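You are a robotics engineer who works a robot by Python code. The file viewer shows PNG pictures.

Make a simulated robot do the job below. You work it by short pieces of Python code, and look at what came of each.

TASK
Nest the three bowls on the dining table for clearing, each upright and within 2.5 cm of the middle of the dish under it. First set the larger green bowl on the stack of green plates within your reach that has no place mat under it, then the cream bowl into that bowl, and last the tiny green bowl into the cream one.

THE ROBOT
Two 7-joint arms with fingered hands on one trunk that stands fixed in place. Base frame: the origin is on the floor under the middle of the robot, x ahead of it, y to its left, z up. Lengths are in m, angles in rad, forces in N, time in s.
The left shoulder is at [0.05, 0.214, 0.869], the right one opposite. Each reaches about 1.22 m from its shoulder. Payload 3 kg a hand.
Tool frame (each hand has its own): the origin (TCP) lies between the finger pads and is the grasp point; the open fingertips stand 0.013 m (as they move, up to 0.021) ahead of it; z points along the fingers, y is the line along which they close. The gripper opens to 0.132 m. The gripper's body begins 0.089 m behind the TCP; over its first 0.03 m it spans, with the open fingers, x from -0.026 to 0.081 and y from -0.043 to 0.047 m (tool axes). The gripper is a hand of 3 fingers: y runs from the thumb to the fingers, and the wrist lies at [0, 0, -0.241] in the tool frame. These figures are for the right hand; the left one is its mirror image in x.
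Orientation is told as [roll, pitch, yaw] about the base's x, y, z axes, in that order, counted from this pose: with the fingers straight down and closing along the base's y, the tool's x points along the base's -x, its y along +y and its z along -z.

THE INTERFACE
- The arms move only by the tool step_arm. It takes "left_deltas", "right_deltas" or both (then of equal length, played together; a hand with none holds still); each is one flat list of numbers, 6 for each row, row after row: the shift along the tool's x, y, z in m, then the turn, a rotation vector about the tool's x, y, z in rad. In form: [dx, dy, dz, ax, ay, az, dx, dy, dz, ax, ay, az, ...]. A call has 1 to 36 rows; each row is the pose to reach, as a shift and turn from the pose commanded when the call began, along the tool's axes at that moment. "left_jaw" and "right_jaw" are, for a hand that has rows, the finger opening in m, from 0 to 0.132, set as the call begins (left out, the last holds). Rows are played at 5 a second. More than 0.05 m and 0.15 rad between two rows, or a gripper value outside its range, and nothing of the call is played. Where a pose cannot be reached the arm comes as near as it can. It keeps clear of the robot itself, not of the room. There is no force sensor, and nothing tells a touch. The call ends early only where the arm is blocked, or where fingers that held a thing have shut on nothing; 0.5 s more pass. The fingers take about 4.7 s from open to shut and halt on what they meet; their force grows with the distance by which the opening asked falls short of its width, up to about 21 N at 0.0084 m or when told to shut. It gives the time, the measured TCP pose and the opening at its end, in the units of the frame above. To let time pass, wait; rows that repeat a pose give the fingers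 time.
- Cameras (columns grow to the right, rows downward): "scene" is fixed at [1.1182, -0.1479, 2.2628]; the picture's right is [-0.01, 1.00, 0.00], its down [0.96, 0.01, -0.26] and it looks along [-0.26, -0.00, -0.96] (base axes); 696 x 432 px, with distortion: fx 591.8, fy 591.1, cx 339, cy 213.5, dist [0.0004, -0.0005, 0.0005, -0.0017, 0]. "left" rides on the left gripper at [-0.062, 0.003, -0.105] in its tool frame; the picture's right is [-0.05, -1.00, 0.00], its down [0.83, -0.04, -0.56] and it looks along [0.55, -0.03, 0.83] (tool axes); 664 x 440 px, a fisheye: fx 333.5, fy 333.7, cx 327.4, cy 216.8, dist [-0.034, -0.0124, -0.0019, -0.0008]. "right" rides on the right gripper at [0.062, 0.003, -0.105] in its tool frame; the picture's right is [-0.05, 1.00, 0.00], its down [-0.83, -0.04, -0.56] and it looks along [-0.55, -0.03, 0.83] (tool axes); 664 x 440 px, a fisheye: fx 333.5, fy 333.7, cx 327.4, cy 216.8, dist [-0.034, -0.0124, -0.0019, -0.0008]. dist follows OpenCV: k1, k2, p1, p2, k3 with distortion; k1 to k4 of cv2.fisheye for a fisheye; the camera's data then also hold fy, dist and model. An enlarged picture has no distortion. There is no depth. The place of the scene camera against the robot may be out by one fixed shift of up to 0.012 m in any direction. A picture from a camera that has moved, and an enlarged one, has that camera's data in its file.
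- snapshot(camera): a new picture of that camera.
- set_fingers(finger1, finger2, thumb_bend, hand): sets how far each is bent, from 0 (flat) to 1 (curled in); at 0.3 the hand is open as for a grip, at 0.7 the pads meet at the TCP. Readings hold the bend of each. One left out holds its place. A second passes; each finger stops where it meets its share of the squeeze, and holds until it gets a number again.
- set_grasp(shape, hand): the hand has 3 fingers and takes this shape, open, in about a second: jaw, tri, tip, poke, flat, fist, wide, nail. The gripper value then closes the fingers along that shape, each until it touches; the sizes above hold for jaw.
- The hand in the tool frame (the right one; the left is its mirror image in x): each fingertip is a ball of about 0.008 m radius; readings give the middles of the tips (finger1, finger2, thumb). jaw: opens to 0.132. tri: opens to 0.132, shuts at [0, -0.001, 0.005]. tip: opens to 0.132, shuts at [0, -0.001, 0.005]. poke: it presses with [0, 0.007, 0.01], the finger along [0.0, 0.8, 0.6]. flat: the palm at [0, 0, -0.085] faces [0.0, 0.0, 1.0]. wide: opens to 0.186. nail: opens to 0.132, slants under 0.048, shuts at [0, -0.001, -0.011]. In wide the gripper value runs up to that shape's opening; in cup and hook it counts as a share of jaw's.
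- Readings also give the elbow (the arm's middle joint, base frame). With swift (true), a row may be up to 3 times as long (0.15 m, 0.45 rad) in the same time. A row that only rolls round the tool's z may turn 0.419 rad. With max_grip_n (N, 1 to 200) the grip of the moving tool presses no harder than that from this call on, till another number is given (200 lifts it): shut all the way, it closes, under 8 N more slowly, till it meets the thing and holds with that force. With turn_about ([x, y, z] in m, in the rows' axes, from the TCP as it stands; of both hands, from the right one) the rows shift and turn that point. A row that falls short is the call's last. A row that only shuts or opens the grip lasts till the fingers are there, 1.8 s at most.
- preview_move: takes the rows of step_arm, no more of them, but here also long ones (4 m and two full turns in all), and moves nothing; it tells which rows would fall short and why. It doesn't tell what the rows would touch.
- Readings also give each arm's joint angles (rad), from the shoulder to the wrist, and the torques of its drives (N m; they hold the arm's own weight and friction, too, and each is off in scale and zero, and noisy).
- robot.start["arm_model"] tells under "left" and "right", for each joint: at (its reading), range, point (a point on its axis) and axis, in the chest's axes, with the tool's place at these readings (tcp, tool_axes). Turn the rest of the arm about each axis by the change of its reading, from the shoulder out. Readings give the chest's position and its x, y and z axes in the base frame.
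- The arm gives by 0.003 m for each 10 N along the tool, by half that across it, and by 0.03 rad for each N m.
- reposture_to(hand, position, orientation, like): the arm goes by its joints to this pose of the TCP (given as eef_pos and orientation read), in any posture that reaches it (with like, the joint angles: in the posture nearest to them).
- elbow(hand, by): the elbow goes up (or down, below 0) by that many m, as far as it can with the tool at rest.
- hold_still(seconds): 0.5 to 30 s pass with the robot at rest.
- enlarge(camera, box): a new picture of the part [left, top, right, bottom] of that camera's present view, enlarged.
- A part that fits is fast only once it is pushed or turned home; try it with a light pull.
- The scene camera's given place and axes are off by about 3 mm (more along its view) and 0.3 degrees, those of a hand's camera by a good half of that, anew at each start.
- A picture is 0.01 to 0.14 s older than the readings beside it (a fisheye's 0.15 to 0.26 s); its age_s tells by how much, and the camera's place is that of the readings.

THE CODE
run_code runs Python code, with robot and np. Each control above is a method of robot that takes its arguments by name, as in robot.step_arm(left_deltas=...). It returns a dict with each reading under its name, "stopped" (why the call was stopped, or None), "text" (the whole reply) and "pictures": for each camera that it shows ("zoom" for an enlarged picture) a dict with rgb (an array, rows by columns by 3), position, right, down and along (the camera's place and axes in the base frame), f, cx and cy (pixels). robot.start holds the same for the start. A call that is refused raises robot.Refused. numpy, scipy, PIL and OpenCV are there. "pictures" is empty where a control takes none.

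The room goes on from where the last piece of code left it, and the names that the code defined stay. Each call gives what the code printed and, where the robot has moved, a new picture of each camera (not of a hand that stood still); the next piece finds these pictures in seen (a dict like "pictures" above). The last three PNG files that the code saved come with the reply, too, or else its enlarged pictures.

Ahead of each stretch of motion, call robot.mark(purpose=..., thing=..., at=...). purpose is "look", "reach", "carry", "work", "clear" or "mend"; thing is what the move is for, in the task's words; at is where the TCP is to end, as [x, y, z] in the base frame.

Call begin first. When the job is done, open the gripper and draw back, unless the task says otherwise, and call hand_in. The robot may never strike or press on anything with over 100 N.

Request:
begin()

```text
The code runs in /workdir/runs/start0.
time: 0.0
left_eef_pos: [0.6179, 0.119, 1.0847]
left_orientation: [0.0, 0.0, -0.156]
left_opening: 0.132
left_shape: jaw
left_bend: [0.3, 0.3, 0.3]
left_fingertips: [[-0.0115, 0.0737, 0.0048], [0.0122, 0.0741, 0.0055], [0.0008, -0.0756, 0.004]]
left_joint angles: [-0.157, 0.162, -0.005, 0.26, 0.009, 0.538, 1.576]
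left_joint torques: [-0.2, -17.66, 0.45, -4.05, 0.03, 0.02, 0.02]
left_elbow: [0.3774, 0.1606, 1.42]
right_eef_pos: [0.4484, -0.5844, 1.089]
right_orientation: [0.0, 0.0, 0.0]
right_opening: 0.132
right_shape: jaw
right_bend: [0.3, 0.3, 0.3]
right_fingertips: [[0.0119, 0.0741, 0.005], [-0.0125, 0.0738, 0.0039], [0.0, -0.0749, 0.0043]]
right_joint angles: [0.614, 0.129, 0.094, 0.291, -0.175, 0.527, -2.258]
right_joint torques: [0.75, -12.72, -2.52, -3.82, 0.2, -0.09, -0.11]
right_elbow: [0.261, -0.4319, 1.432]
chest position: [-0.0004, -0.0003, 0.9541]
chest axes: [[1.0, 0.0, 0.0], [0.0, 1.0, 0.0], [0.0, 0.0, 1.0]]
at 0 s; pictures: scene, right, left
```

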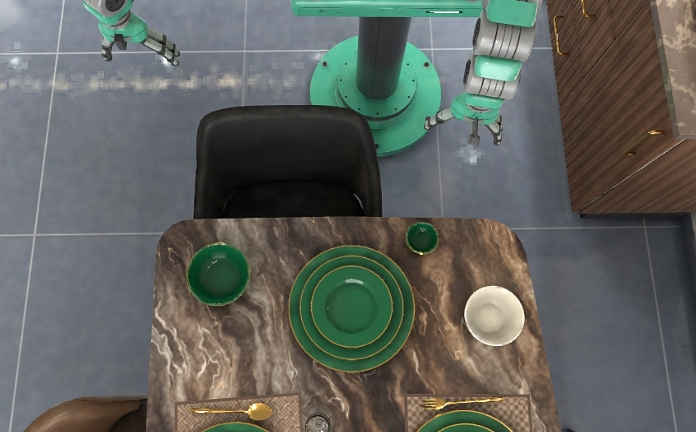

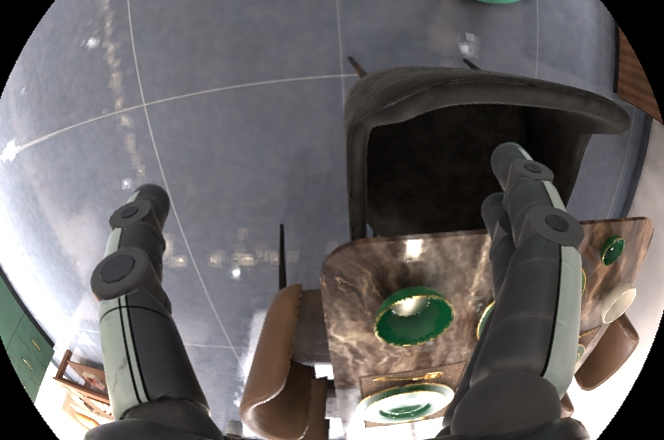

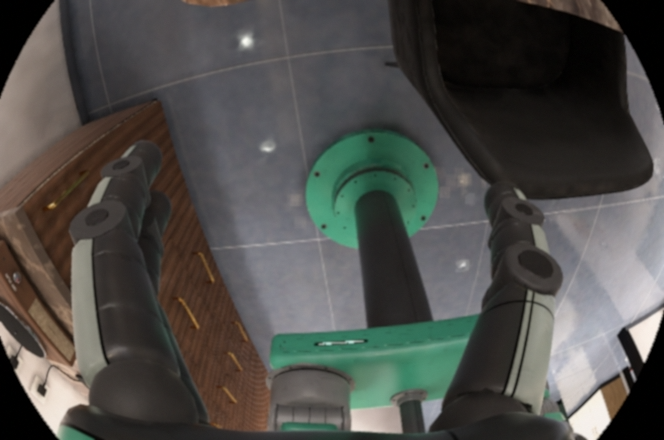

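```python
import numpy as np, cv2
from PIL import Image
S=robot.start
print(S.keys())
for k,v in S['pictures'].items():
    print(k,{a:b for a,b in v.items() if a!='rgb'})
print(S['arm_model'])
Z={}
for n,box in dict(g=[170,230,270,320],t=[392,208,452,268],c=[450,270,540,360]).items():
    r=robot.enlarge(camera='scene',box=box)
    Z[n]=r['pictures']['zoom']
    print({a:b for a,b in Z[n].items() if a!='rgb'},Z[n]['rgb'].shape)
```

```text
dict_keys(['stopped', 'text', 'time', 'left_eef_pos', 'left_orientation', 'left_opening', 'left_shape', 'left_bend', 'left_fingertips', 'left_joint angles', 'left_joint torques', 'left_elbow', 'right_eef_pos', 'right_orientation', 'right_opening', 'right_shape', 'right_bend', 'right_fingertips', 'right_joint angles', 'right_joint torques', 'right_elbow', 'chest position', 'chest axes', 'pictures', 'arm_model'])
scene {'position': array([ 1.1182, -0.1479,  2.2628]), 'right': array([-0.0097,  1.    ,  0.    ]), 'down': array([ 0.9646,  0.0094, -0.2637]), 'along': array([-0.2637, -0.0026, -0.9646]), 'f': 591.8, 'cx': 339.0, 'cy': 213.5, 'fy': 591.1, 'dist': array([ 0.0004, -0.0005,  0.0005, -0.0017,  0.    ]), 'model': 'radial', 'age_s': 0.034}
right {'position': array([ 0.3885, -0.5832,  1.1958]), 'right': array([5.330e-02, 9.985e-01, 1.000e-04]), 'down': array([ 0.8308, -0.0444,  0.5549]), 'along': array([ 0.5541, -0.0294, -0.8319]), 'f': 333.5, 'cx': 327.4, 'cy': 216.8, 'fy': 333.7, 'dist': array([-0.034 , -0.0124, -0.0019, -0.0008]), 'model': 'fisheye', 'age_s': 0.228}
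left {'position': array([0.6813, 0.1142, 1.1896]), 'right': array([-1.052e-01, -9.945e-01, -7.000e-04]), 'down': array([-0.8277,  0.0871,  0.5544]), 'along': array([-0.5513,  0.0589, -0.8322]), 'f': 333.5, 'cx': 327.4, 'cy': 216.8, 'fy': 333.7, 'dist': array([-0.034 , -0.0124, -0.0019, -0.0008]), 'model': 'fisheye', 'age_s': 0.209}
{'left': {'at': [-0.15673, 0.16179, -0.00524, 0.2604, 0.00942, 0.53826, 1.57673], 'range': [[-2.46091, 2.46091], [-0.41888, 0.64577], [-0.62832, 0.62832], [-0.29671, 0.64577], [-2.86234, 2.86234], [-0.68068, 0.68068], [-3.00197, 3.00197]], 'point': [[0.05, 0.2138, -0.085], [0.0858, 0.2081, 0.1466], [0.1556, 0.1967, 0.2806], [0.3754, 0.1591, 0.4666], [0.4501, 0.1469, 0.4699], [0.6188, 0.1193, 0.3718], [0.6188, 0.1193, 0.3118]], 'axis': [[0.0, 0.0, 1.0], [0.4685, 2.9632, 0.0], [-1.7474, 0.2763, 0.9329], [0.6436, 3.9477, 0.0365], [-0.9859, 0.1611, -0.0441], [0.4839, 2.9607, -0.0006], [-0.0001, 0.0002, 1.0]], 'slides': [False, False, False, False, False, False, False], 'tcp': [0.6188, 0.1192, 0.1305], 'tool_axes': [[-0.9879, 0.1554, -0.0002], [0.1554, 0.9879, -0.0002], [0.0001, -0.0002, -1.0]]}, 'right': {'at': [0.61348, 0.1295, 0.09442, 0.29077, -0.17436, 0.52761, -2.25881], 'range': [[-2.46091, 2.46091], [-0.41888, 0.64577], [-0.62832, 0.62832], [-0.29671, 0.64577], [-2.86234, 2.86234], [-0.68068, 0.68068], [-3.00197, 3.00197]], 'point': [[0.05, -0.2137, -0.085], [0.0739, -0.2306, 0.1484], [0.1166, -0.2694, 0.2883], [0.2596, -0.4298, 0.4789], [0.3181, -0.4779, 0.4798], [0.4491, -0.5855, 0.3779], [0.4491, -0.5855, 0.3179]], 'axis': [[0.0, 0.0, -1.0], [1.7272, 2.4529, 0.0], [1.5132, -1.0656, -0.7581], [2.4947, 3.0487, 0.6944], [0.7725, -0.6349, 0.0123], [1.9049, 2.3176, 0.0003], [0.0003, -0.0001, -1.0]], 'slides': [False, False, False, False, False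, False, False], 'tcp': [0.4491, -0.5856, 0.1365], 'tool_axes': [[-1.0, 0.0, -0.0003], [0.0, 1.0, -0.0001], [0.0003, -0.0001, -1.0]]}}
{'position': array([ 1.1182, -0.1479,  2.2628]), 'right': array([-0.0097,  1.    ,  0.    ]), 'down': array([ 0.9646,  0.0094, -0.2637]), 'along': array([-0.2637, -0.0026, -0.9646]), 'f': 2852.0, 'cx': 920.6, 'cy': -79.5, 'age_s': 0.034} (434, 696, 3)
{'position': array([ 1.1182, -0.1479,  2.2628]), 'right': array([-0.0097,  1.    ,  0.    ]), 'down': array([ 0.9646,  0.0094, -0.2637]), 'along': array([-0.2637, -0.0026, -0.9646]), 'f': 4274.0, 'cx': -251.9, 'cy': 39.7, 'age_s': 0.034} (434, 696, 3)
{'position': array([ 1.1182, -0.1479,  2.2628]), 'right': array([-0.0097,  1.    ,  0.    ]), 'down': array([ 0.9646,  0.0094, -0.2637]), 'along': array([-0.2637, -0.0026, -0.9646]), 'f': 2849.4, 'cx': -404.3, 'cy': -272.5, 'age_s': 0.034} (434, 696, 3)
at 0 s; pictures: 002_zoom.png, 003_zoom.png, 004_zoom.png
```

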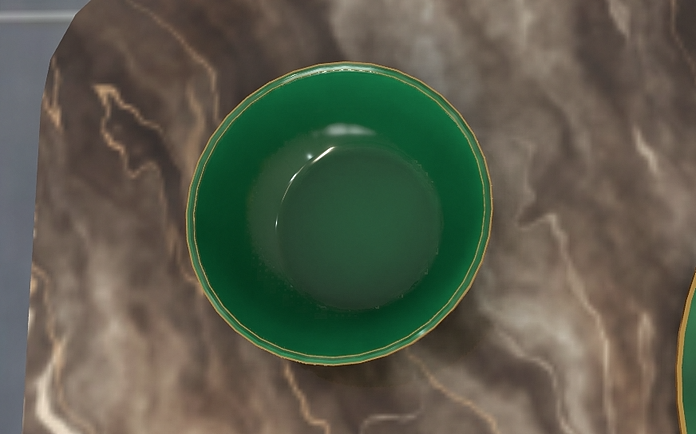

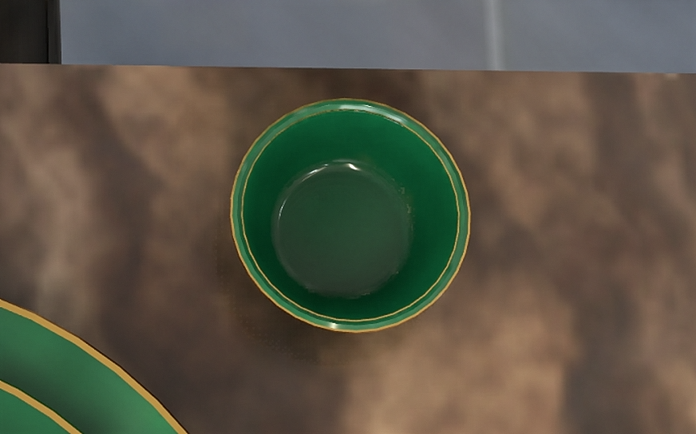

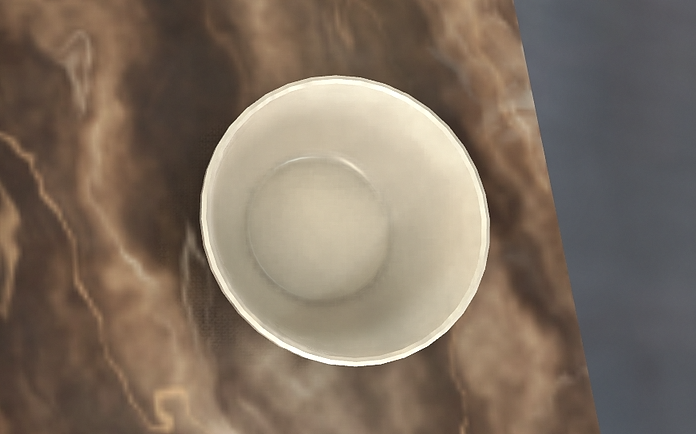

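```python
for n,(cam,box) in dict(p=('scene',[280,235,424,380]),rg=('right',[360,270,470,360]),rt=('right',[570,210,660,335])).items():
    r=robot.enlarge(camera=cam,box=box)
    Z[n]=r['pictures']['zoom']
    print({a:b for a,b in Z[n].items() if a!='rgb'},Z[n]['rgb'].shape)
```

```text
{'position': array([ 1.1182, -0.1479,  2.2628]), 'right': array([-0.0097,  1.    ,  0.    ]), 'down': array([ 0.9646,  0.0094, -0.2637]), 'along': array([-0.2637, -0.0026, -0.9646]), 'f': 1769.8, 'cx': 308.7, 'cy': -64.4, 'age_s': 0.034} (434, 696, 3)
{'position': array([ 0.3885, -0.5832,  1.1958]), 'right': array([5.330e-02, 9.985e-01, 1.000e-04]), 'down': array([ 0.8308, -0.0444,  0.5549]), 'along': array([ 0.5541, -0.0294, -0.8319]), 'f': 1662.4, 'cx': -165.0, 'cy': -218.2, 'age_s': 0.228} (664, 664, 3)
{'position': array([ 0.3885, -0.5832,  1.1958]), 'right': array([5.330e-02, 9.985e-01, 1.000e-04]), 'down': array([ 0.8308, -0.0444,  0.5549]), 'along': array([ 0.5541, -0.0294, -0.8319]), 'f': 304.5, 'cx': 10.8, 'cy': 10.8, 'age_s': 0.228} (664, 664, 3)
at 0 s; pictures: 005_zoom.png, 006_zoom.png, 007_zoom.png
```

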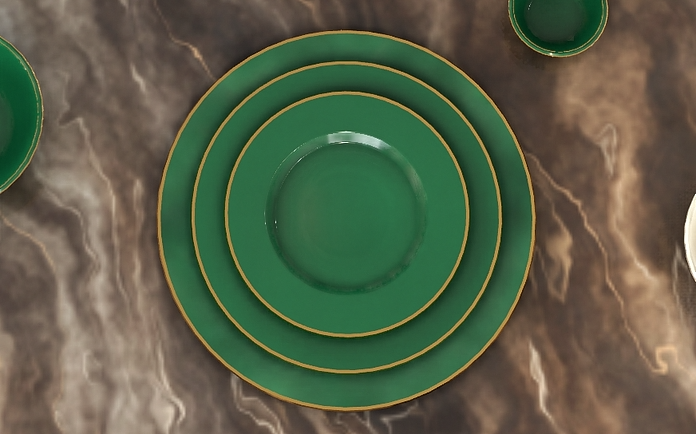

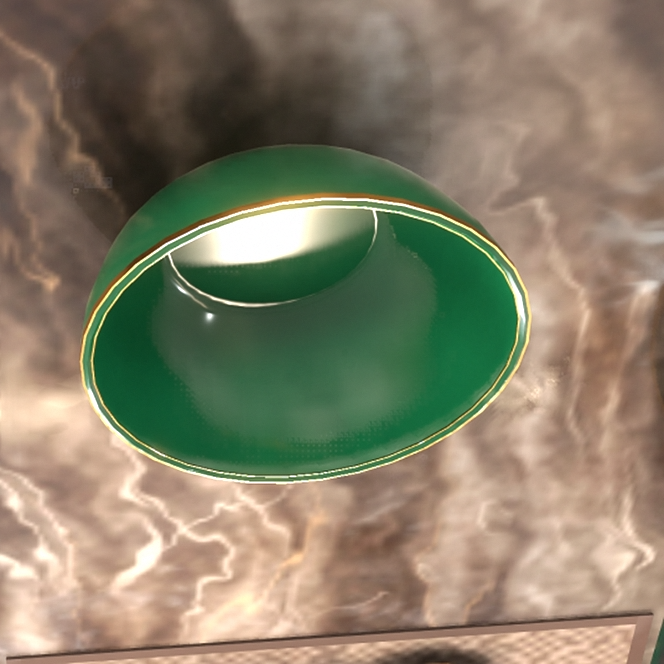

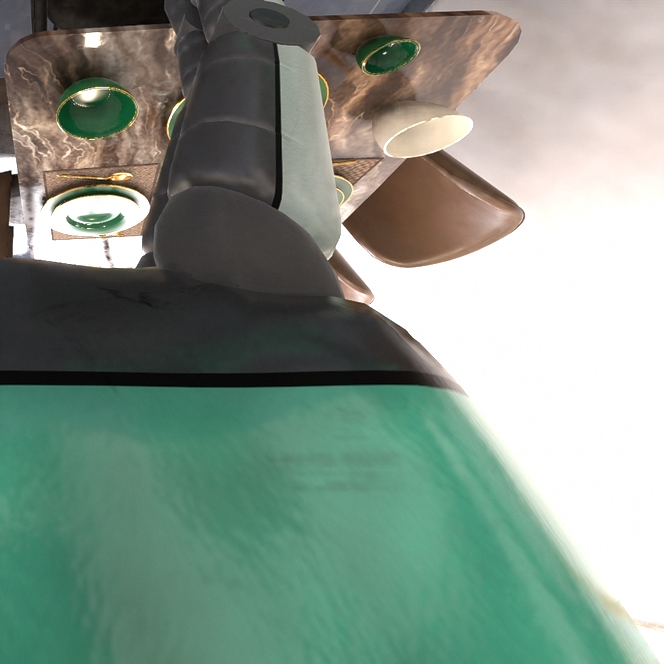

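```python
for n,(cam,box) in dict(rt2=('right',[598,232,628,270]),rc=('right',[600,280,640,326]),re=('right',[320,220,500,400])).items():
    r=robot.enlarge(camera=cam,box=box)
    Z[n]=r['pictures']['zoom']
    print({a:b for a,b in Z[n].items() if a!='rgb'},Z[n]['rgb'].shape)
```

```text
{'position': array([ 0.3885, -0.5832,  1.1958]), 'right': array([5.330e-02, 9.985e-01, 1.000e-04]), 'down': array([ 0.8308, -0.0444,  0.5549]), 'along': array([ 0.5541, -0.0294, -0.8319]), 'f': 2315.0, 'cx': -2571.4, 'cy': -26.5, 'age_s': 0.228} (664, 664, 3)
{'position': array([ 0.3885, -0.5832,  1.1958]), 'right': array([5.330e-02, 9.985e-01, 1.000e-04]), 'down': array([ 0.8308, -0.0444,  0.5549]), 'along': array([ 0.5541, -0.0294, -0.8319]), 'f': 1317.6, 'cx': -1516.5, 'cy': -224.5, 'age_s': 0.228} (664, 664, 3)
{'position': array([ 0.3885, -0.5832,  1.1958]), 'right': array([5.330e-02, 9.985e-01, 1.000e-04]), 'down': array([ 0.8308, -0.0444,  0.5549]), 'along': array([ 0.5541, -0.0294, -0.8319]), 'f': 946.1, 'cx': 26.5, 'cy': -9.0, 'age_s': 0.228} (664, 664, 3)
at 0 s; pictures: 008_zoom.png, 009_zoom.png, 010_zoom.png
```

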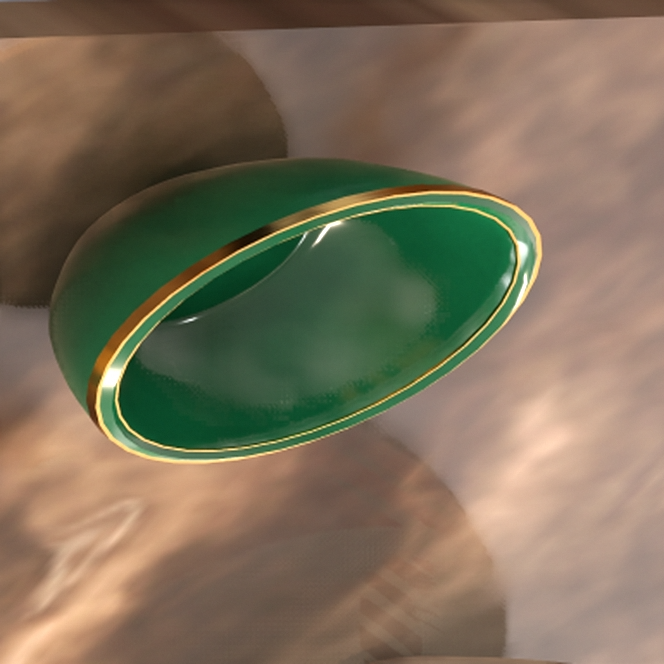

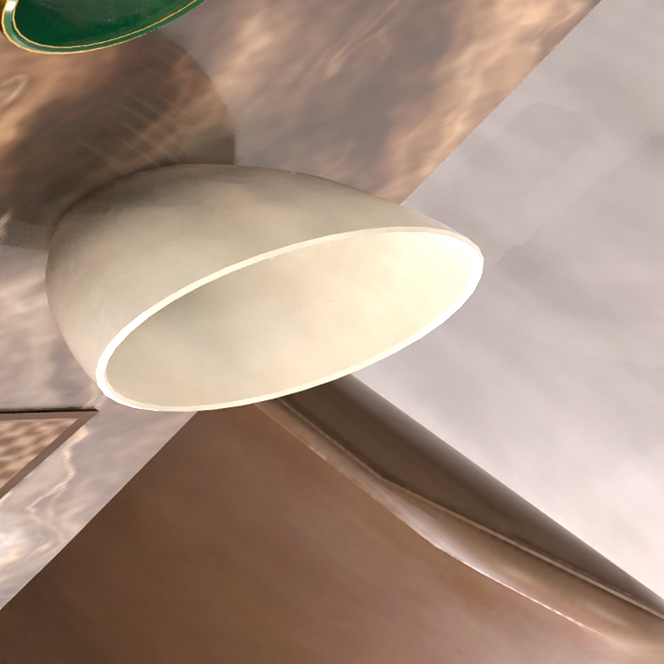

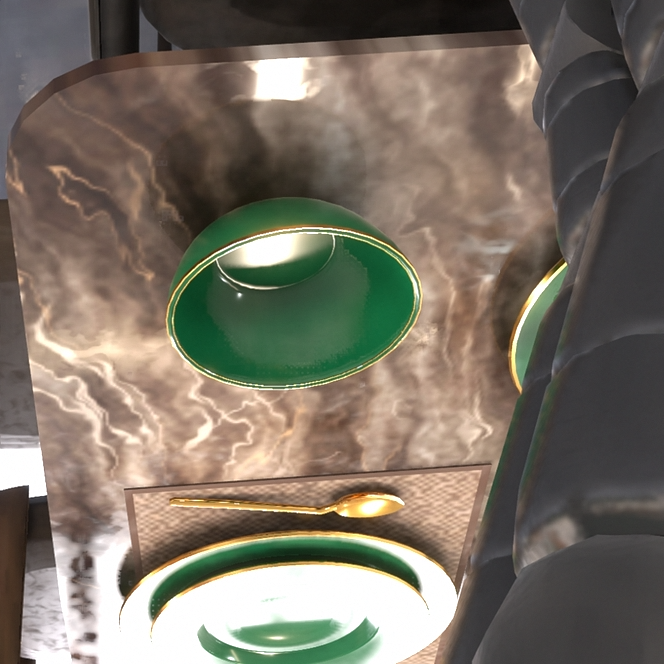

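```python
from scipy.optimize import least_squares
from scipy.spatial.transform import Rotation as Rot, Slerp
def ray(P,uv):
    uv=np.atleast_2d(np.array(uv,float))
    fy=P.get('fy',P['f'])
    if P.get('model')=='fisheye':
        K=np.array([[P['f'],0,P['cx']],[0,fy,P['cy']],[0,0,1.]])
        xy=cv2.fisheye.undistortPoints(uv.reshape(-1,1,2),K,np.array(P['dist'],float)).reshape(-1,2)
    elif P.get('model')=='radial':
        K=np.array([[P['f'],0,P['cx']],[0,fy,P['cy']],[0,0,1.]])
        xy=cv2.undistortPoints(uv.reshape(-1,1,2),K,np.array(P['dist'],float)).reshape(-1,2)
    else:
        xy=np.c_[(uv[:,0]-P['cx'])/P['f'],(uv[:,1]-P['cy'])/fy]
    d=xy[:,:1]*P['right']+xy[:,1:]*P['down']+P['along']
    return d/np.linalg.norm(d,axis=1,keepdims=True)
def proj(P,X):
    X=np.atleast_2d(X)-P['position']
    M=np.array([P['right'],P['down'],P['along']]).T
    c=np.linalg.solve(M,X.T).T
    fy=P.get('fy',P['f'])
    K=np.array([[P['f'],0,P['cx']],[0,fy,P['cy']],[0,0,1.]])
    if P.get('model')=='fisheye':
        return cv2.fisheye.projectPoints(c.reshape(-1,1,3).copy(),np.zeros(3),np.zeros(3),K,np.array(P['dist'],float))[0].reshape(-1,2)
    if P.get('model')=='radial':
        return cv2.projectPoints(c.reshape(-1,1,3).copy(),np.zeros(3),np.zeros(3),K,np.array(P['dist'],float))[0].reshape(-1,2)
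    return np.c_[P['f']*c[:,0]/c[:,2]+P['cx'],fy*c[:,1]/c[:,2]+P['cy']]
def onz(P,uv,z):
    d=ray(P,uv); t=(z-P['position'][2])/d[:,2]
    return P['position']+d*t[:,None]
def tri(obs):
    A=np.zeros((3,3));b=np.zeros(3)
    for P,uv in obs:
        d=ray(P,uv)[0];M=np.eye(3)-np.outer(d,d);A+=M;b+=M@P['position']
    X=np.linalg.solve(A,b)
    return X,[np.linalg.norm(np.cross(X-P['position'],ray(P,uv)[0])) for P,uv in obs]
def fitcircle(obs,x0):
    def res(p):
        o=[]
        for P,uv in obs:
            X=onz(P,uv,p[2]); o+=list(np.hypot(X[:,0]-p[0],X[:,1]-p[1])-p[3])
        return o
    s=least_squares(res,x0); return s.x.round(4),np.sqrt(np.mean(s.fun**2)).round(5)
g_s=[(340,62),(492,208),(340,365),(187,220),(231,107),(446,104),(449,319),(233,322)]
g_r=[(81,365),(529,318),(280,483),(330,198),(130,445),(450,430),(160,246),(470,228)]
t_s=[(347,98),(470,215),(352,332),(231,215),(265,133),(435,133),(435,297),(266,298)]
t_r=[(541,250),(185,463),(97,395),(440,191),(270,235),(400,410),(160,303),(500,329)]
c_s=[(335,75),(490,225),(355,366),(200,215),(242,113),(448,121),(450,325),(243,320)]
c_r=[(483,260),(400,227),(96,377),(165,411),(350,373),(250,258),(150,310),(440,322)]
print('g',fitcircle([(Z['g'],g_s),(Z['rg'],g_r)],[.88,-.45,.8,.08]))
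print('t',fitcircle([(Z['t'],t_s),(Z['rt2'],t_r)],[.78,.06,.8,.04]))
print('c',fitcircle([(Z['c'],c_s),(Z['rc'],c_r)],[.98,.23,.8,.07]))
print(tri([(Z['g'],(96,88)),(Z['re'],(50,167))]))
sc=S['pictures']['scene']
print(tri([(sc,(175.5,402)),(Z['re'],(125,489))]))
print(tri([(sc,(299,394.5)),(Z['re'],(491,464))]))
print(tri([(sc,(529,395)),(Z['rc'],(98,410))]))
```

```text
g (array([ 0.8815, -0.4463,  0.8245,  0.0772]), np.float64(0.00126))
t (array([0.7824, 0.0579, 0.8015, 0.042 ]), np.float64(0.00234))
c (array([0.979 , 0.2213, 0.8298, 0.0715]), np.float64(0.00277))
(array([ 0.80640432, -0.59146869,  0.76723558]), [np.float64(0.000743307832106914), np.float64(0.0007433078321066931)])
(array([ 1.18417855, -0.54174288,  0.76475033]), [np.float64(0.0006332707719464944), np.float64(0.0006332707719467767)])
(array([ 1.16369305, -0.24300141,  0.76449961]), [np.float64(0.001209750233420739), np.float64(0.0012097502334208242)])
(array([1.16218422, 0.31067722, 0.76686268]), [np.float64(0.0026221317590037867), np.float64(0.002622131759003993)])
at 0 s; pictures: none, as the robot has not moved
```

```python
for n,(cam,box) in dict(hr=('scene',[75,0,195,75]),hl=('scene',[410,75,520,155])).items():
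    r=robot.enlarge(camera=cam,box=box)
    Z[n]=r['pictures']['zoom']
print([a for a in dir(robot) if not a.startswith('_')])
```

```text
['Refused', 'start']
at 0 s; pictures: 011_zoom.png, 012_zoom.png
```

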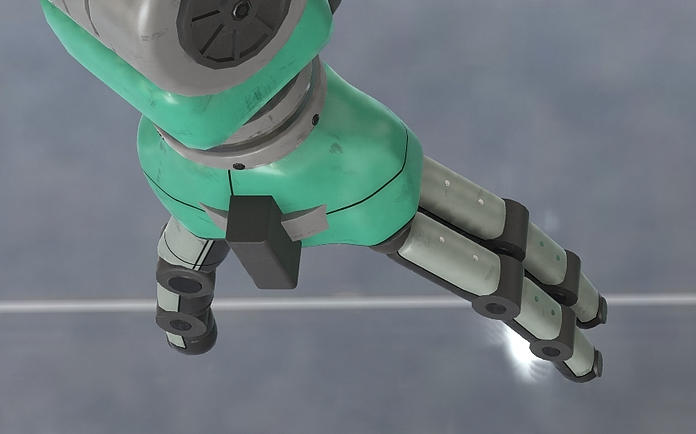

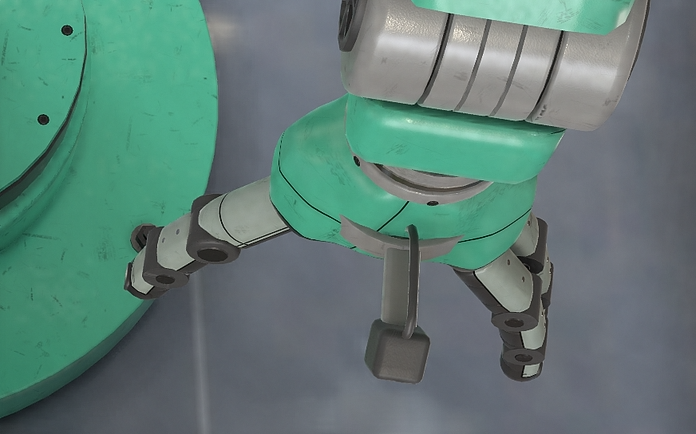

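```python
R0=np.diag([-1.,1,-1])
def Rof(o): return Rot.from_euler('xyz',o).as_matrix()@R0
def pose(r,h): return np.array(r[h+'_eef_pos']),Rof(r[h+'_orientation'])
ims=[]
for h,n in (('right','hr'),('left','hl')):
    p,R=pose(S,h); s=1 if h=='right' else -1
    pts=np.array(list(S[h+'_fingertips'])+[[0,0,0],[s*.062,.003,-.105],[0,0,-.085],[0,0,-.138],[0,0,-.241]])
    uv=proj(Z[n],p+pts@R.T); print(uv.round())
    im=Z[n]['rgb'].copy()
    for i,u in enumerate(uv):
        cv2.circle(im,tuple(int(a) for a in u),4,(255,0,0),-1);cv2.putText(im,str(i),tuple(int(a)+5 for a in u),0,.6,(255,255,0),2)
    ims.append(im)
Image.fromarray(np.vstack(ims)).save('ov.png')
```

```text
[[601. 326.]
 [594. 382.]
 [211. 350.]
 [402. 346.]
 [334.  40.]
 [327. 224.]
 [275. 139.]
 [160. -48.]]
[[531. 383.]
 [538. 329.]
 [161. 296.]
 [352. 323.]
 [401. 368.]
 [399. 233.]
 [432. 170.]
 [506.  31.]]
at 0 s; pictures: ov.png
```

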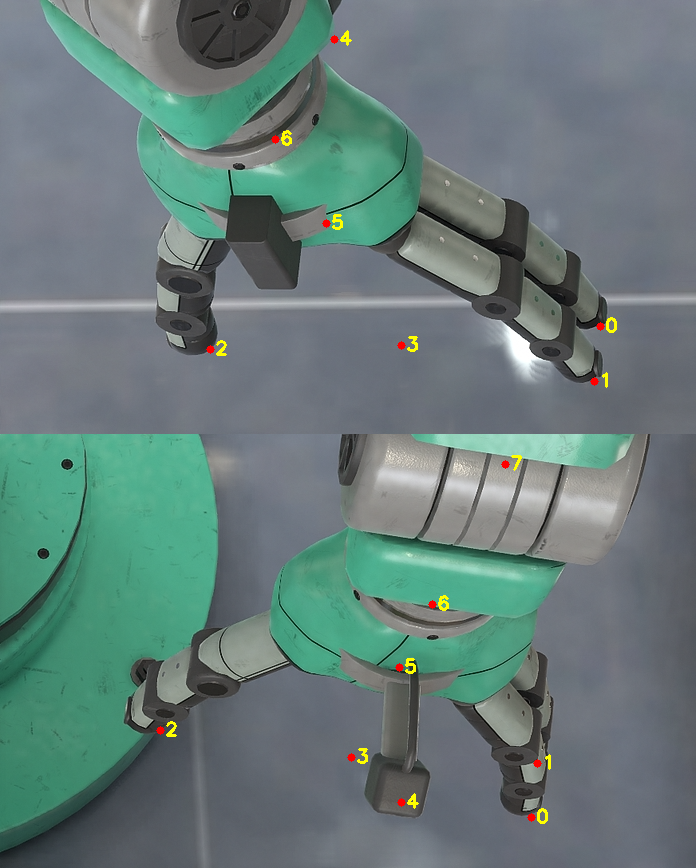

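```python
CMD={h:pose(S,h) for h in ('left','right')}
def rows_from(h,poses):
    p0,R0_=CMD[h]; out=[]
    for p,R in poses:
        out+=list(R0_.T@(np.array(p)-p0))+list(Rot.from_matrix(R0_.T@R).as_rotvec())
    return [float(a) for a in out]
def Ry(yaw,roll=0,pitch=0): return Rof([roll,pitch,yaw])
print(onz(Z['p'],[(347,214),(225,214),(469,214),(347,92),(347,337)],0.795))
print(onz(Z['p'],[(347,219),(158,219),(536,219),(347,30),(347,410)],0.78))
for h,ps in (('right',[([.886,-.441,.92],Ry(0)),([.886,-.441,.79],Ry(0)),([.886,-.441,.9],Ry(0)),([.975,-.11,.9],Ry(0)),([.975,-.11,.82],Ry(0))]),
             ('left',[([.984,.226,.95],Ry(0)),([.984,.226,.81],Ry(0)),([.984,.226,.97],Ry(0)),([.975,-.11,.97],Ry(0)),([.975,-.11,.84],Ry(0))])):
    r=robot.preview_move(**{h+'_deltas':rows_from(h,ps)})
    print(r['text'])
```

```text
[[ 0.95454827 -0.11796348  0.795     ]
 [ 0.9555238  -0.21853369  0.795     ]
 [ 0.95357273 -0.01739328  0.795     ]
 [ 0.85274192 -0.11837539  0.795     ]
 [ 1.05353146 -0.117563    0.795     ]]
[[ 0.95701166 -0.11764082  0.78      ]
 [ 0.95853724 -0.27491793  0.78      ]
 [ 0.95548607  0.0396363   0.78      ]
 [ 0.79629856 -0.11829106  0.78      ]
 [ 1.11054298 -0.11701963  0.78      ]]
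right hand would fall short: row 1, 2, 3, 4, 5 (row 1: joint 6 at its end (1 is at the shoulder); short by 0.129 m and 0.0 rad; no clear posture reaches the last pose from here; it does with the tool turned by [0.0, -0.524, 0.0] rad about the base axes)
right fingertips at the last pose, as now bent (base frame): [[0.964, -0.037, 0.816], [0.988, -0.037, 0.816], [0.976, -0.186, 0.817]]
left hand would fall short: row 1, 2, 3, 4, 5 (row 1: joint 6 at its end (1 is at the shoulder); short by 0.216 m and 0.087 rad; no clear posture reaches the last pose from here)
left fingertips at the last pose, as now bent (base frame): [[0.988, -0.036, 0.835], [0.964, -0.036, 0.835], [0.976, -0.185, 0.836]]
at 0 s; pictures: scene
```

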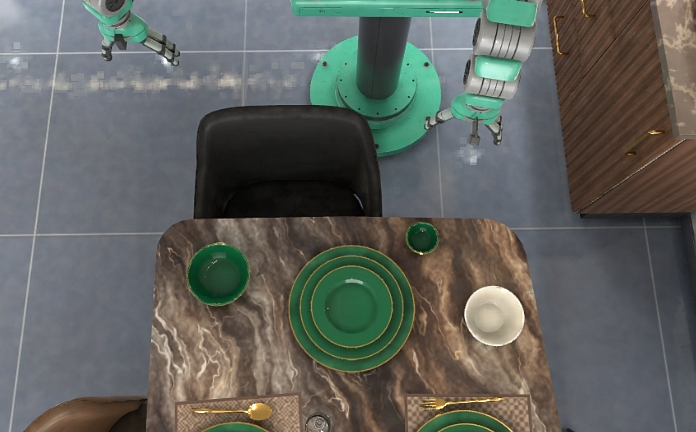

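```python
AM=S['arm_model']; CH=np.array([0,0,S['chest position'][2]])
def fk(h,q,pts=False):
    m=AM[h]; R=np.eye(3); t=np.zeros(3); P=[]
    for i in range(7):
        a=np.array(m['axis'][i]); c=np.array(m['point'][i])
        P.append(R@c+t+CH)
        Ri=cv2.Rodrigues(a*(q[i]-m['at'][i]))[0]
        t=t+R@(c-Ri@c); R=R@Ri
    p=R@np.array(m['tcp'])+t+CH; RR=R@np.array(m['tool_axes']).T
    return (p,RR,np.array(P)) if pts else (p,RR)
def ik(h,p,R,q0=None,marg=0.0):
    m=AM[h]; rg=np.array(m['range']); q0=np.array(m['at'] if q0 is None else q0)
    lo,hi=rg[:,0]+marg,rg[:,1]-marg
    def res(q):
        pp,RR=fk(h,q); return np.r_[pp-p,0.3*Rot.from_matrix(R.T@RR).as_rotvec(),1e-3*(q-q0)]
    s=least_squares(res,np.clip(q0,lo+1e-6,hi-1e-6),bounds=(lo,hi))
    return s.x,np.linalg.norm(s.fun[:6])
print(fk('left',S['left_joint angles']),pose(S,'left'))
SH={'left':np.array([.05,.214,.869]),'right':np.array([.05,-.214,.869])}
def Rlean(az,tilt,spin=0):
    return Rot.from_euler('z',az).as_matrix()@Rot.from_euler('y',-tilt).as_matrix()@Rot.from_euler('z',spin).as_matrix()@R0
for h,n,p in (('right','g',[.886,-.441,.81]),('right','g near',[.815,-.42,.81]),('right','plate',[.96,-.112,.84]),('right','plate near',[.89,-.12,.84]),('right','plate up',[.96,-.112,.92]),
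              ('left','c',[.984,.226,.82]),('left','c near',[.915,.226,.82]),('left','plate',[.96,-.112,.86]),('left','plate up',[.96,-.112,.94]),('left','plate near',[.895,-.09,.86]),('left','plate near up',[.895,-.09,.94]),('left','t',[.787,.063,.79]),('right','t',[.787,.063,.79])):
    d=np.array(p)-SH[h]; az=np.arctan2(d[1],d[0])
    for t in range(0,90,3):
        q,e=ik(h,np.array(p),Rlean(az,np.radians(t)),marg=0.005)
        if e<5e-4: print(h,n,round(az,2),t,q.round(2));break
```

```text
(array([0.61951101, 0.11911217, 1.08465626]), array([[-9.87777980e-01,  1.56162324e-01,  1.82789324e-03],
       [ 1.56161652e-01,  9.87779779e-01, -4.90111590e-04],
       [-1.95222277e-03, -2.16634645e-04, -9.99998234e-01]])) (array([0.6179, 0.119 , 1.0847]), array([[-0.98785666,  0.15536803,  0.        ],
       [ 0.15536803,  0.98785666,  0.        ],
       [ 0.        ,  0.        , -1.        ]]))
right g -0.27 39 [ 0.22  0.46  0.02  0.   -0.01  0.36 -1.57]
right g near -0.26 18 [ 0.23  0.43  0.02  0.02 -0.01  0.48 -1.57]
right plate 0.11 60 [-0.08  0.48 -0.03  0.01 -0.04  0.21 -1.51]
right plate near 0.11 33 [ 0.02  0.43 -0.1   0.02  0.01  0.4  -1.49]
right plate up 0.11 54 [-0.03  0.44 -0.07 -0.01 -0.02  0.31 -1.5 ]
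left c near 0.01 36 [-0.06  0.45  0.06  0.03 -0.    0.36  1.53]
left plate near -0.35 45 [-0.26  0.45 -0.06  0.01 -0.01  0.33  1.62]
left plate near up -0.35 45 [-0.25  0.4  -0.07  0.03  0.02  0.35  1.62]
left t -0.2 6 [-0.18  0.44 -0.02  0.02  0.01  0.55  1.58]
right t 0.36 18 [-0.19  0.46 -0.12 -0.01  0.02  0.5  -1.49]
at 0 s; pictures: none, as the robot has not moved
```

```python
def onplane(P,uv,p0,n):
    d=ray(P,uv); t=((p0-P['position'])@n)/(d@n); return P['position']+d*t[:,None]
p,R=pose(S,'right'); P=S['pictures']['right']
for x,uv in ((.022,[(557,225),(534,170)]),(.012,[(509,161)]),(.011,[(118,268),(130,212)]),(0,[(150,202)])):
    print(((onplane(P,uv,p+R[:,0]*x,R[:,0])-p)@R).round(4))
print('scene')
P=dict(Z['hr']);P['position']=P['position']+[.006,.0055,0]
for x,uv in ((-.022,[(495,307),(551,351),(385,240)]),(-.012,[(582,365)]),(-.011,[(181,284),(181,325)])):
    print(((onplane(P,uv,p+R[:,0]*x,R[:,0])-p)@R).round(4))
r=robot.enlarge(camera='right',box=[440,120,620,300]);Z['f1']=r['pictures']['zoom']
r=robot.enlarge(camera='right',box=[70,160,230,320]);Z['f2']=r['pictures']['zoom']
```

```text
[[ 0.022   0.0507 -0.0573]
 [ 0.022   0.0605 -0.0298]]
[[ 0.012   0.0683 -0.002 ]]
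[[ 0.011  -0.0565 -0.0532]
 [ 0.011  -0.0679 -0.0251]]
[[ 0.     -0.0764  0.0003]]
scene
[[-0.022   0.059  -0.0562]
 [-0.022   0.0709 -0.025 ]
 [-0.022   0.033  -0.1009]]
[[-0.012   0.0743  0.0029]]
[[-0.011  -0.0591 -0.0517]
 [-0.011  -0.0702 -0.0225]]
at 0 s; pictures: 016_zoom.png, 017_zoom.png
```

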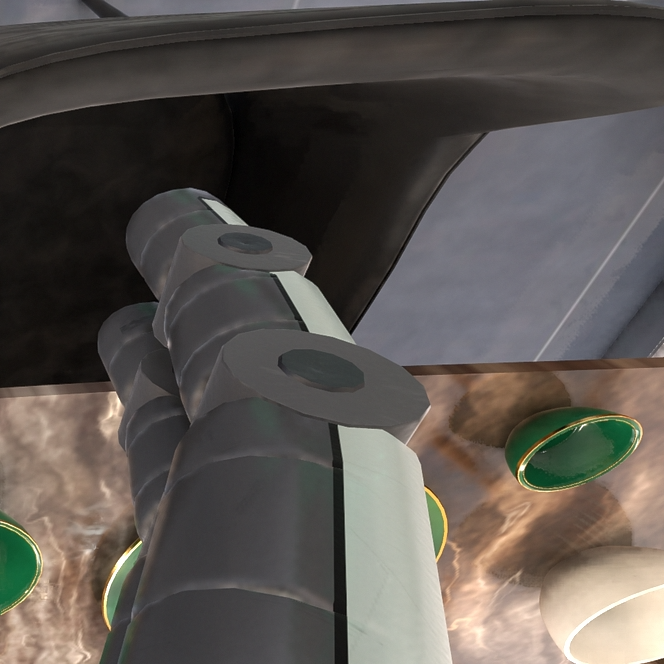

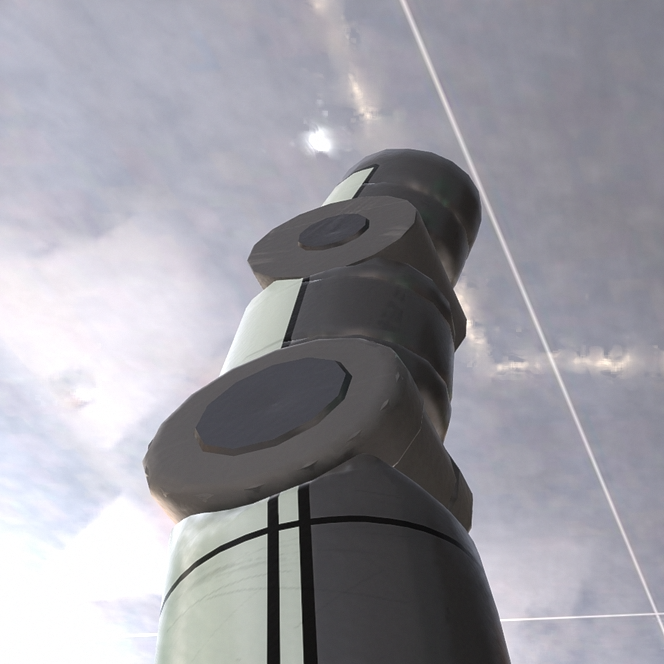

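```python
def profile(P,sil,rimpts,zr,r0):
    c,_=fitfixz(P,rimpts,zr,r0)
    sil=np.array(sil,float)
    from scipy.interpolate import splprep,splev
    tck,u=splprep(sil.T,s=len(sil)*.5); sil=np.array(splev(np.linspace(0,1,300),tck)).T
    print('rim',c)
    for d in np.arange(0,0.076,0.005):
        X=onz(P,sil,zr-d); rr=np.hypot(X[:,0]-c[0],X[:,1]-c[1])
        print(round(d,3),rr[:150].min().round(4),rr[150:].min().round(4),rr[:150].argmin(),150+rr[150:].argmin())
def fitfixz(P,uv,z,x0):
    X=onz(P,uv,z)
    s=least_squares(lambda p:np.hypot(X[:,0]-p[0],X[:,1]-p[1])-p[2],x0); return s.x.round(4),np.sqrt(np.mean(s.fun**2))
profile(Z['rc'],[(96,381),(75,356),(58,325),(48,290),(46,265),(53,228),(72,206),(100,187),(140,171),(185,164),(235,164),(295,172),(350,186),(400,204),(440,222),(465,236)],c_r,.83,[.98,.22,.07])
profile(Z['rt2'],[(92,420),(72,388),(57,355),(50,315),(55,280),(77,242),(115,210),(165,184),(220,167),(285,158),(340,160),(400,170),(450,183),(485,192)],t_r,.802,[.78,.06,.04])
profile(Z['rg'],[(82,345),(88,305),(103,262),(128,220),(165,188),(210,162),(255,149),(300,144),(350,149),(400,167),(440,193),(475,224),(500,252)],g_r,.8245,[.88,-.44,.07])
for z in (.9,.95,1.,1.03,1.06,1.1,1.15):
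    best=0
    rg=np.array(AM['left']['range'])
    from scipy.optimize import minimize
    def w(x): return fk('left',[0,x[0],0,x[1],0,0,0],True)[2][5]
    s=minimize(lambda x:-w(x)[0],[.45,0],constraints=dict(type='eq',fun=lambda x:w(x)[2]-z),bounds=[rg[1],rg[3]])
    print(z,(-s.fun-.05).round(4),s.x.round(3))
```

```text
rim [0.9818 0.2186 0.0711]
0.0 0.0717 0.0717 0 299
0.005 0.0697 0.0708 0 290
0.01 0.0692 0.0698 6 280
0.015 0.0683 0.0686 14 271
0.02 0.0669 0.0671 21 261
0.025 0.0652 0.0654 28 250
0.03 0.063 0.0635 35 240
0.035 0.0605 0.0611 41 229
0.04 0.0576 0.0584 48 218
0.045 0.0543 0.0551 54 206
0.05 0.0505 0.0512 61 193
0.055 0.046 0.0464 68 178
0.06 0.0407 0.0403 77 162
0.065 0.0326 0.0328 143 150
0.07 0.023 0.0271 126 150
0.075 0.0121 0.0254 118 150
rim [0.7848 0.0552 0.042 ]
0.0 0.0429 0.0425 0 299
0.005 0.0408 0.0408 2 288
0.01 0.0392 0.0391 14 271
0.015 0.0372 0.0371 27 254
0.02 0.0346 0.0348 41 233
0.025 0.031 0.0314 55 205
0.03 0.0262 0.0261 149 163
0.035 0.0183 0.0189 130 150
0.04 0.0098 0.0133 122 150
0.045 0.0013 0.012 120 150
0.05 0.0072 0.0161 119 150
0.055 0.0158 0.0228 119 150
0.06 0.0243 0.0305 118 150
0.065 0.0329 0.0386 118 150
0.07 0.0414 0.0468 118 150
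0.075 0.05 0.0552 118 150
rim [ 0.8818 -0.4469  0.0767]
0.0 0.0765 0.0766 0 299
0.005 0.0754 0.0752 0 299
0.01 0.0746 0.0741 8 289
0.015 0.0733 0.0727 20 279
0.02 0.0716 0.0709 32 267
0.025 0.0693 0.0688 45 255
0.03 0.0665 0.0662 60 241
0.035 0.063 0.0631 78 224
0.04 0.0588 0.0592 99 199
0.045 0.0538 0.054 121 150
0.05 0.0484 0.0486 135 150
0.055 0.043 0.0431 140 150
0.06 0.0375 0.0376 142 150
0.065 0.032 0.0321 143 150
0.07 0.0265 0.0267 144 150
0.075 0.021 0.0212 144 150
0.9 0.7054 [ 0.535 -0.038]
0.95 0.7184 [ 0.51  -0.038]
1.0 0.7275 [ 0.486 -0.038]
1.03 0.7313 [ 0.472 -0.038]
1.06 0.7337 [ 0.457 -0.038]
1.1 0.7348 [ 0.438 -0.038]
1.15 0.7331 [ 0.414 -0.038]
at 0 s; pictures: none, as the robot has not moved
```

```python
pr=S['pictures']['right'];pl=S['pictures']['left']
for z in (.75,.8,.85,.9,.95):
    print(z,onz(sc,[(285,107)],z).round(3),onz(pr,[(450,70),(520,78)],z).round(3).tolist(),onz(pl,[(560,196),(610,190)],z).round(3).tolist())
def grip_pose(h,c,zr,r_mid,depth,tilt,az=None):
    """TCP pose such that the middle between the tip balls lies on the near wall (radius r_mid, depth under the rim)"""
    if az is None:
        d=np.array(c[:2])-SH[h][:2]; az=np.arctan2(d[1],d[0])
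    u=np.array([np.cos(az),np.sin(az),0]); R=Rlean(az,np.radians(tilt),-np.pi/2)
    return np.array([c[0],c[1],zr-depth])-u*r_mid-R[:,2]*0.005,R
def smooth(s): return s*s*(3-2*s)
def path(h,pts,R1,n=None,rot=(0,1),vmax=0.04,wmax=0.13):
    """Bezier through control points from the commanded pose, eased in arc length"""
    from math import comb
    p0,Ra=CMD[h]; C=np.array([p0]+[np.array(p) for p in pts]); k=len(C)-1
    t=np.linspace(0,1,400); B=np.array([comb(k,i)*t**i*(1-t)**(k-i) for i in range(k+1)]).T@C
    L=np.r_[0,np.cumsum(np.linalg.norm(np.diff(B,axis=0),axis=1))]
    ang=Rot.from_matrix(Ra.T@R1).magnitude()
    if n is None: n=int(np.ceil(max(1.5*L[-1]/vmax,1.5*ang/wmax/(rot[1]-rot[0]),2)))
    sl=Slerp([0,1],Rot.from_matrix([Ra,R1])); out=[]
    for i in range(1,n+1):
        s=smooth(i/n)
        p=np.array([np.interp(s*L[-1],L,B[:,j]) for j in range(3)])
        out.append((p,sl(np.clip((s-rot[0])/(rot[1]-rot[0]),0,1)).as_matrix()))
    return out
LAST=S
def go(plans,**kw):
    global LAST
    n=max(len(v) for v in plans.values())
    a={h+'_deltas':rows_from(h,v+[v[-1]]*(n-len(v))) for h,v in plans.items()}
    r=robot.step_arm(**a,**kw); LAST=r
    print('stopped',r['stopped'],'t',r['time'])
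    for h,v in plans.items():
        CMD[h]=v[-1]; p,R=pose(r,h)
        print(h,'pos',p,'err mm',((p-v[-1][0])*1e3).round(1),'rot',Rot.from_matrix(v[-1][1].T@R).as_rotvec().round(3),'open',r[h+'_opening'],'\n q',r[h+'_joint angles'],'\n tq',r[h+'_joint torques'],'\n tips',r[h+'_fingertips'],r[h+'_bend'])
    if r['stopped']: print(r['text'])
    return r
def prev(h,poses): print(robot.preview_move(**{h+'_deltas':rows_from(h,poses)})['text'])
G=np.array([.885,-.443]);zg=.8225
pg,Rg=grip_pose('right',G,zg,.070,.02,27)
pre=pg-Rg[:,2]*.075
pp,Rp=grip_pose('right',[.957,-.111],.85,.070,.02,29)
pa=path('right',[pre-Rg[:,2]*.15,pre],Rg)
print(len(pa),pg,pre,pp)
prev('right',pa+[(pg,Rg),(pg+[0,0,.08],Rg),(pp+[0,0,.05],Rp),(pp,Rp)])
print(ik('right',pp,Rp,[0,.45,0,0,0,.4,0]))
```

```text
0.75 [[ 0.398 -0.305  0.75 ]] [[0.452, -0.417, 0.75], [0.452, -0.299, 0.75]] [[0.391, -0.292, 0.75], [0.395, -0.452, 0.75]]
0.8 [[ 0.422 -0.3    0.8  ]] [[0.445, -0.436, 0.8], [0.445, -0.331, 0.8]] [[0.424, -0.245, 0.8], [0.428, -0.387, 0.8]]
0.85 [[ 0.446 -0.295  0.85 ]] [[0.438, -0.455, 0.85], [0.438, -0.362, 0.85]] [[0.457, -0.199, 0.85], [0.46, -0.323, 0.85]]
0.9 [[ 0.469 -0.29   0.9  ]] [[0.431, -0.473, 0.9], [0.431, -0.394, 0.9]] [[0.49, -0.153, 0.9], [0.493, -0.259, 0.9]]
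0.95 [[ 0.493 -0.285  0.95 ]] [[0.423, -0.492, 0.95], [0.424, -0.426, 0.95]] [[0.523, -0.107, 0.95], [0.525, -0.194, 0.95]]
22 [ 0.8153036  -0.42388566  0.80695503] [ 0.78246682 -0.41488012  0.87378052] [ 0.88503848 -0.11917204  0.8343731 ]
every row is in reach
right fingertips at the last pose, as now bent (base frame): [[0.951, -0.101, 0.867], [0.954, -0.125, 0.867], [0.823, -0.128, 0.796]]
(array([-0.15074009,  0.45536687,  0.01910334, -0.02905906, -0.00699923,
        0.4606087 , -0.00219943]), np.float64(0.0017489134464117025))
at 0 s; pictures: scene
```

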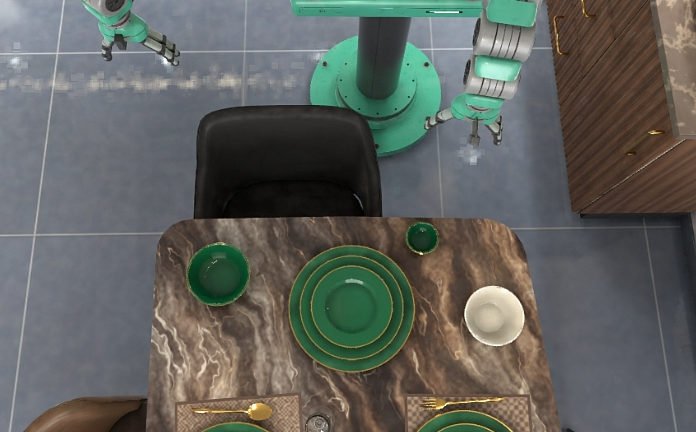

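```python
pg,Rg=grip_pose('right',G,zg,.070,.02,30)
pre=pg-Rg[:,2]*.07
robot.mark(purpose='reach',thing='larger green bowl',at=[float(a) for a in pg])
r=go({'right':path('right',[pre-Rg[:,2]*.15,pre],Rg)},right_jaw=0.04)
```

```text
stopped None t 4.8
right pos [ 0.781  -0.4161  0.8693] err mm [-0.3 -1.5  1.8] rot [-0.001  0.001  0.004] open 0.0412 
 q [0.461, 0.246, -0.19, 0.361, 0.513, 0.145, -0.267] 
 tq [0.32, -17.22, 2.52, -4.85, 0.38, -0.46, -0.03] 
 tips [[0.0116, 0.0287, 0.0052], [-0.0115, 0.0282, 0.0049], [0.0, -0.0293, 0.0041]] [0.58, 0.58, 0.58]
at 5 s; pictures: scene, right
```

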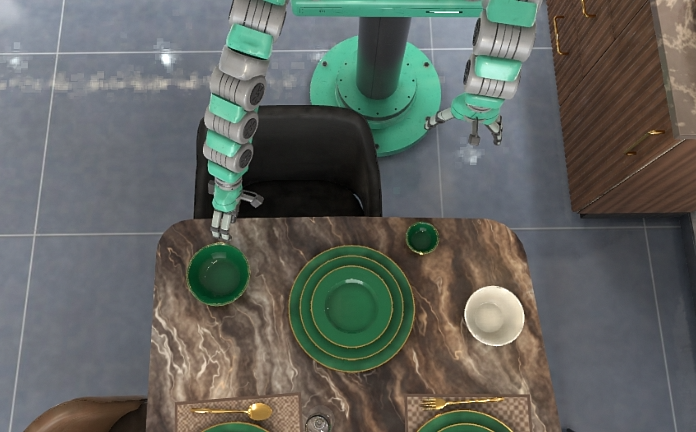

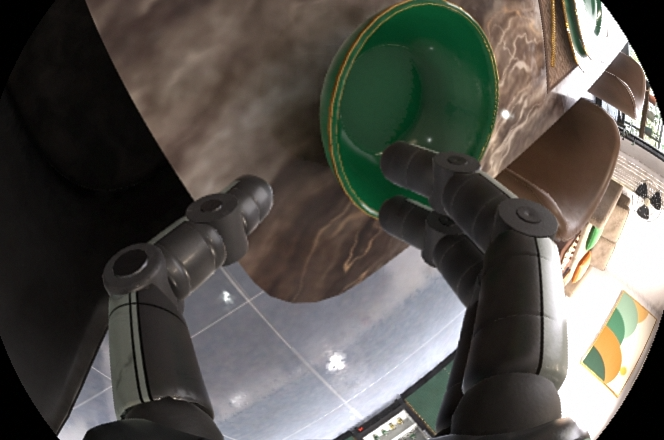

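```python
V1=seen['right'];p,R=pose(LAST,'right'); P=V1
for x,uv in ((.019,[(530,215),(457,160)]),(.012,[(402,163)]),(-.012,[(397,215)]),(.009,[(130,262),(211,205)]),(0,[(250,198)])):
    print(((onplane(P,uv,p+R[:,0]*x,R[:,0])-p)@R).round(4))
print(proj(V1,p+np.array(LAST['right_fingertips'])@R.T))
Z['g1']=robot.enlarge(camera='right',box=[300,0,520,230])['pictures']['zoom']
Z['g1s']=robot.enlarge(camera='scene',box=[180,180,280,280])['pictures']['zoom']
print(proj(Z['g1s'],p+np.array(LAST['right_fingertips'])@R.T))
```

```text
[[ 0.019   0.0524 -0.0449]
 [ 0.019   0.0429 -0.0126]]
[[0.012  0.0277 0.0008]]
[[-0.012   0.0278  0.004 ]]
[[ 0.009  -0.0536 -0.0452]
 [ 0.009  -0.0362 -0.017 ]]
[[ 0.     -0.0283  0.0018]]
[[402.17574811 158.88287329]
 [397.65824137 212.6081454 ]
 [248.72603216 195.04650608]]
[[346.55848083 264.28621208]
 [307.28776453 252.03318781]
 [365.04450534 185.73938   ]]
at 5 s; pictures: 022_zoom.png, 023_zoom.png
```

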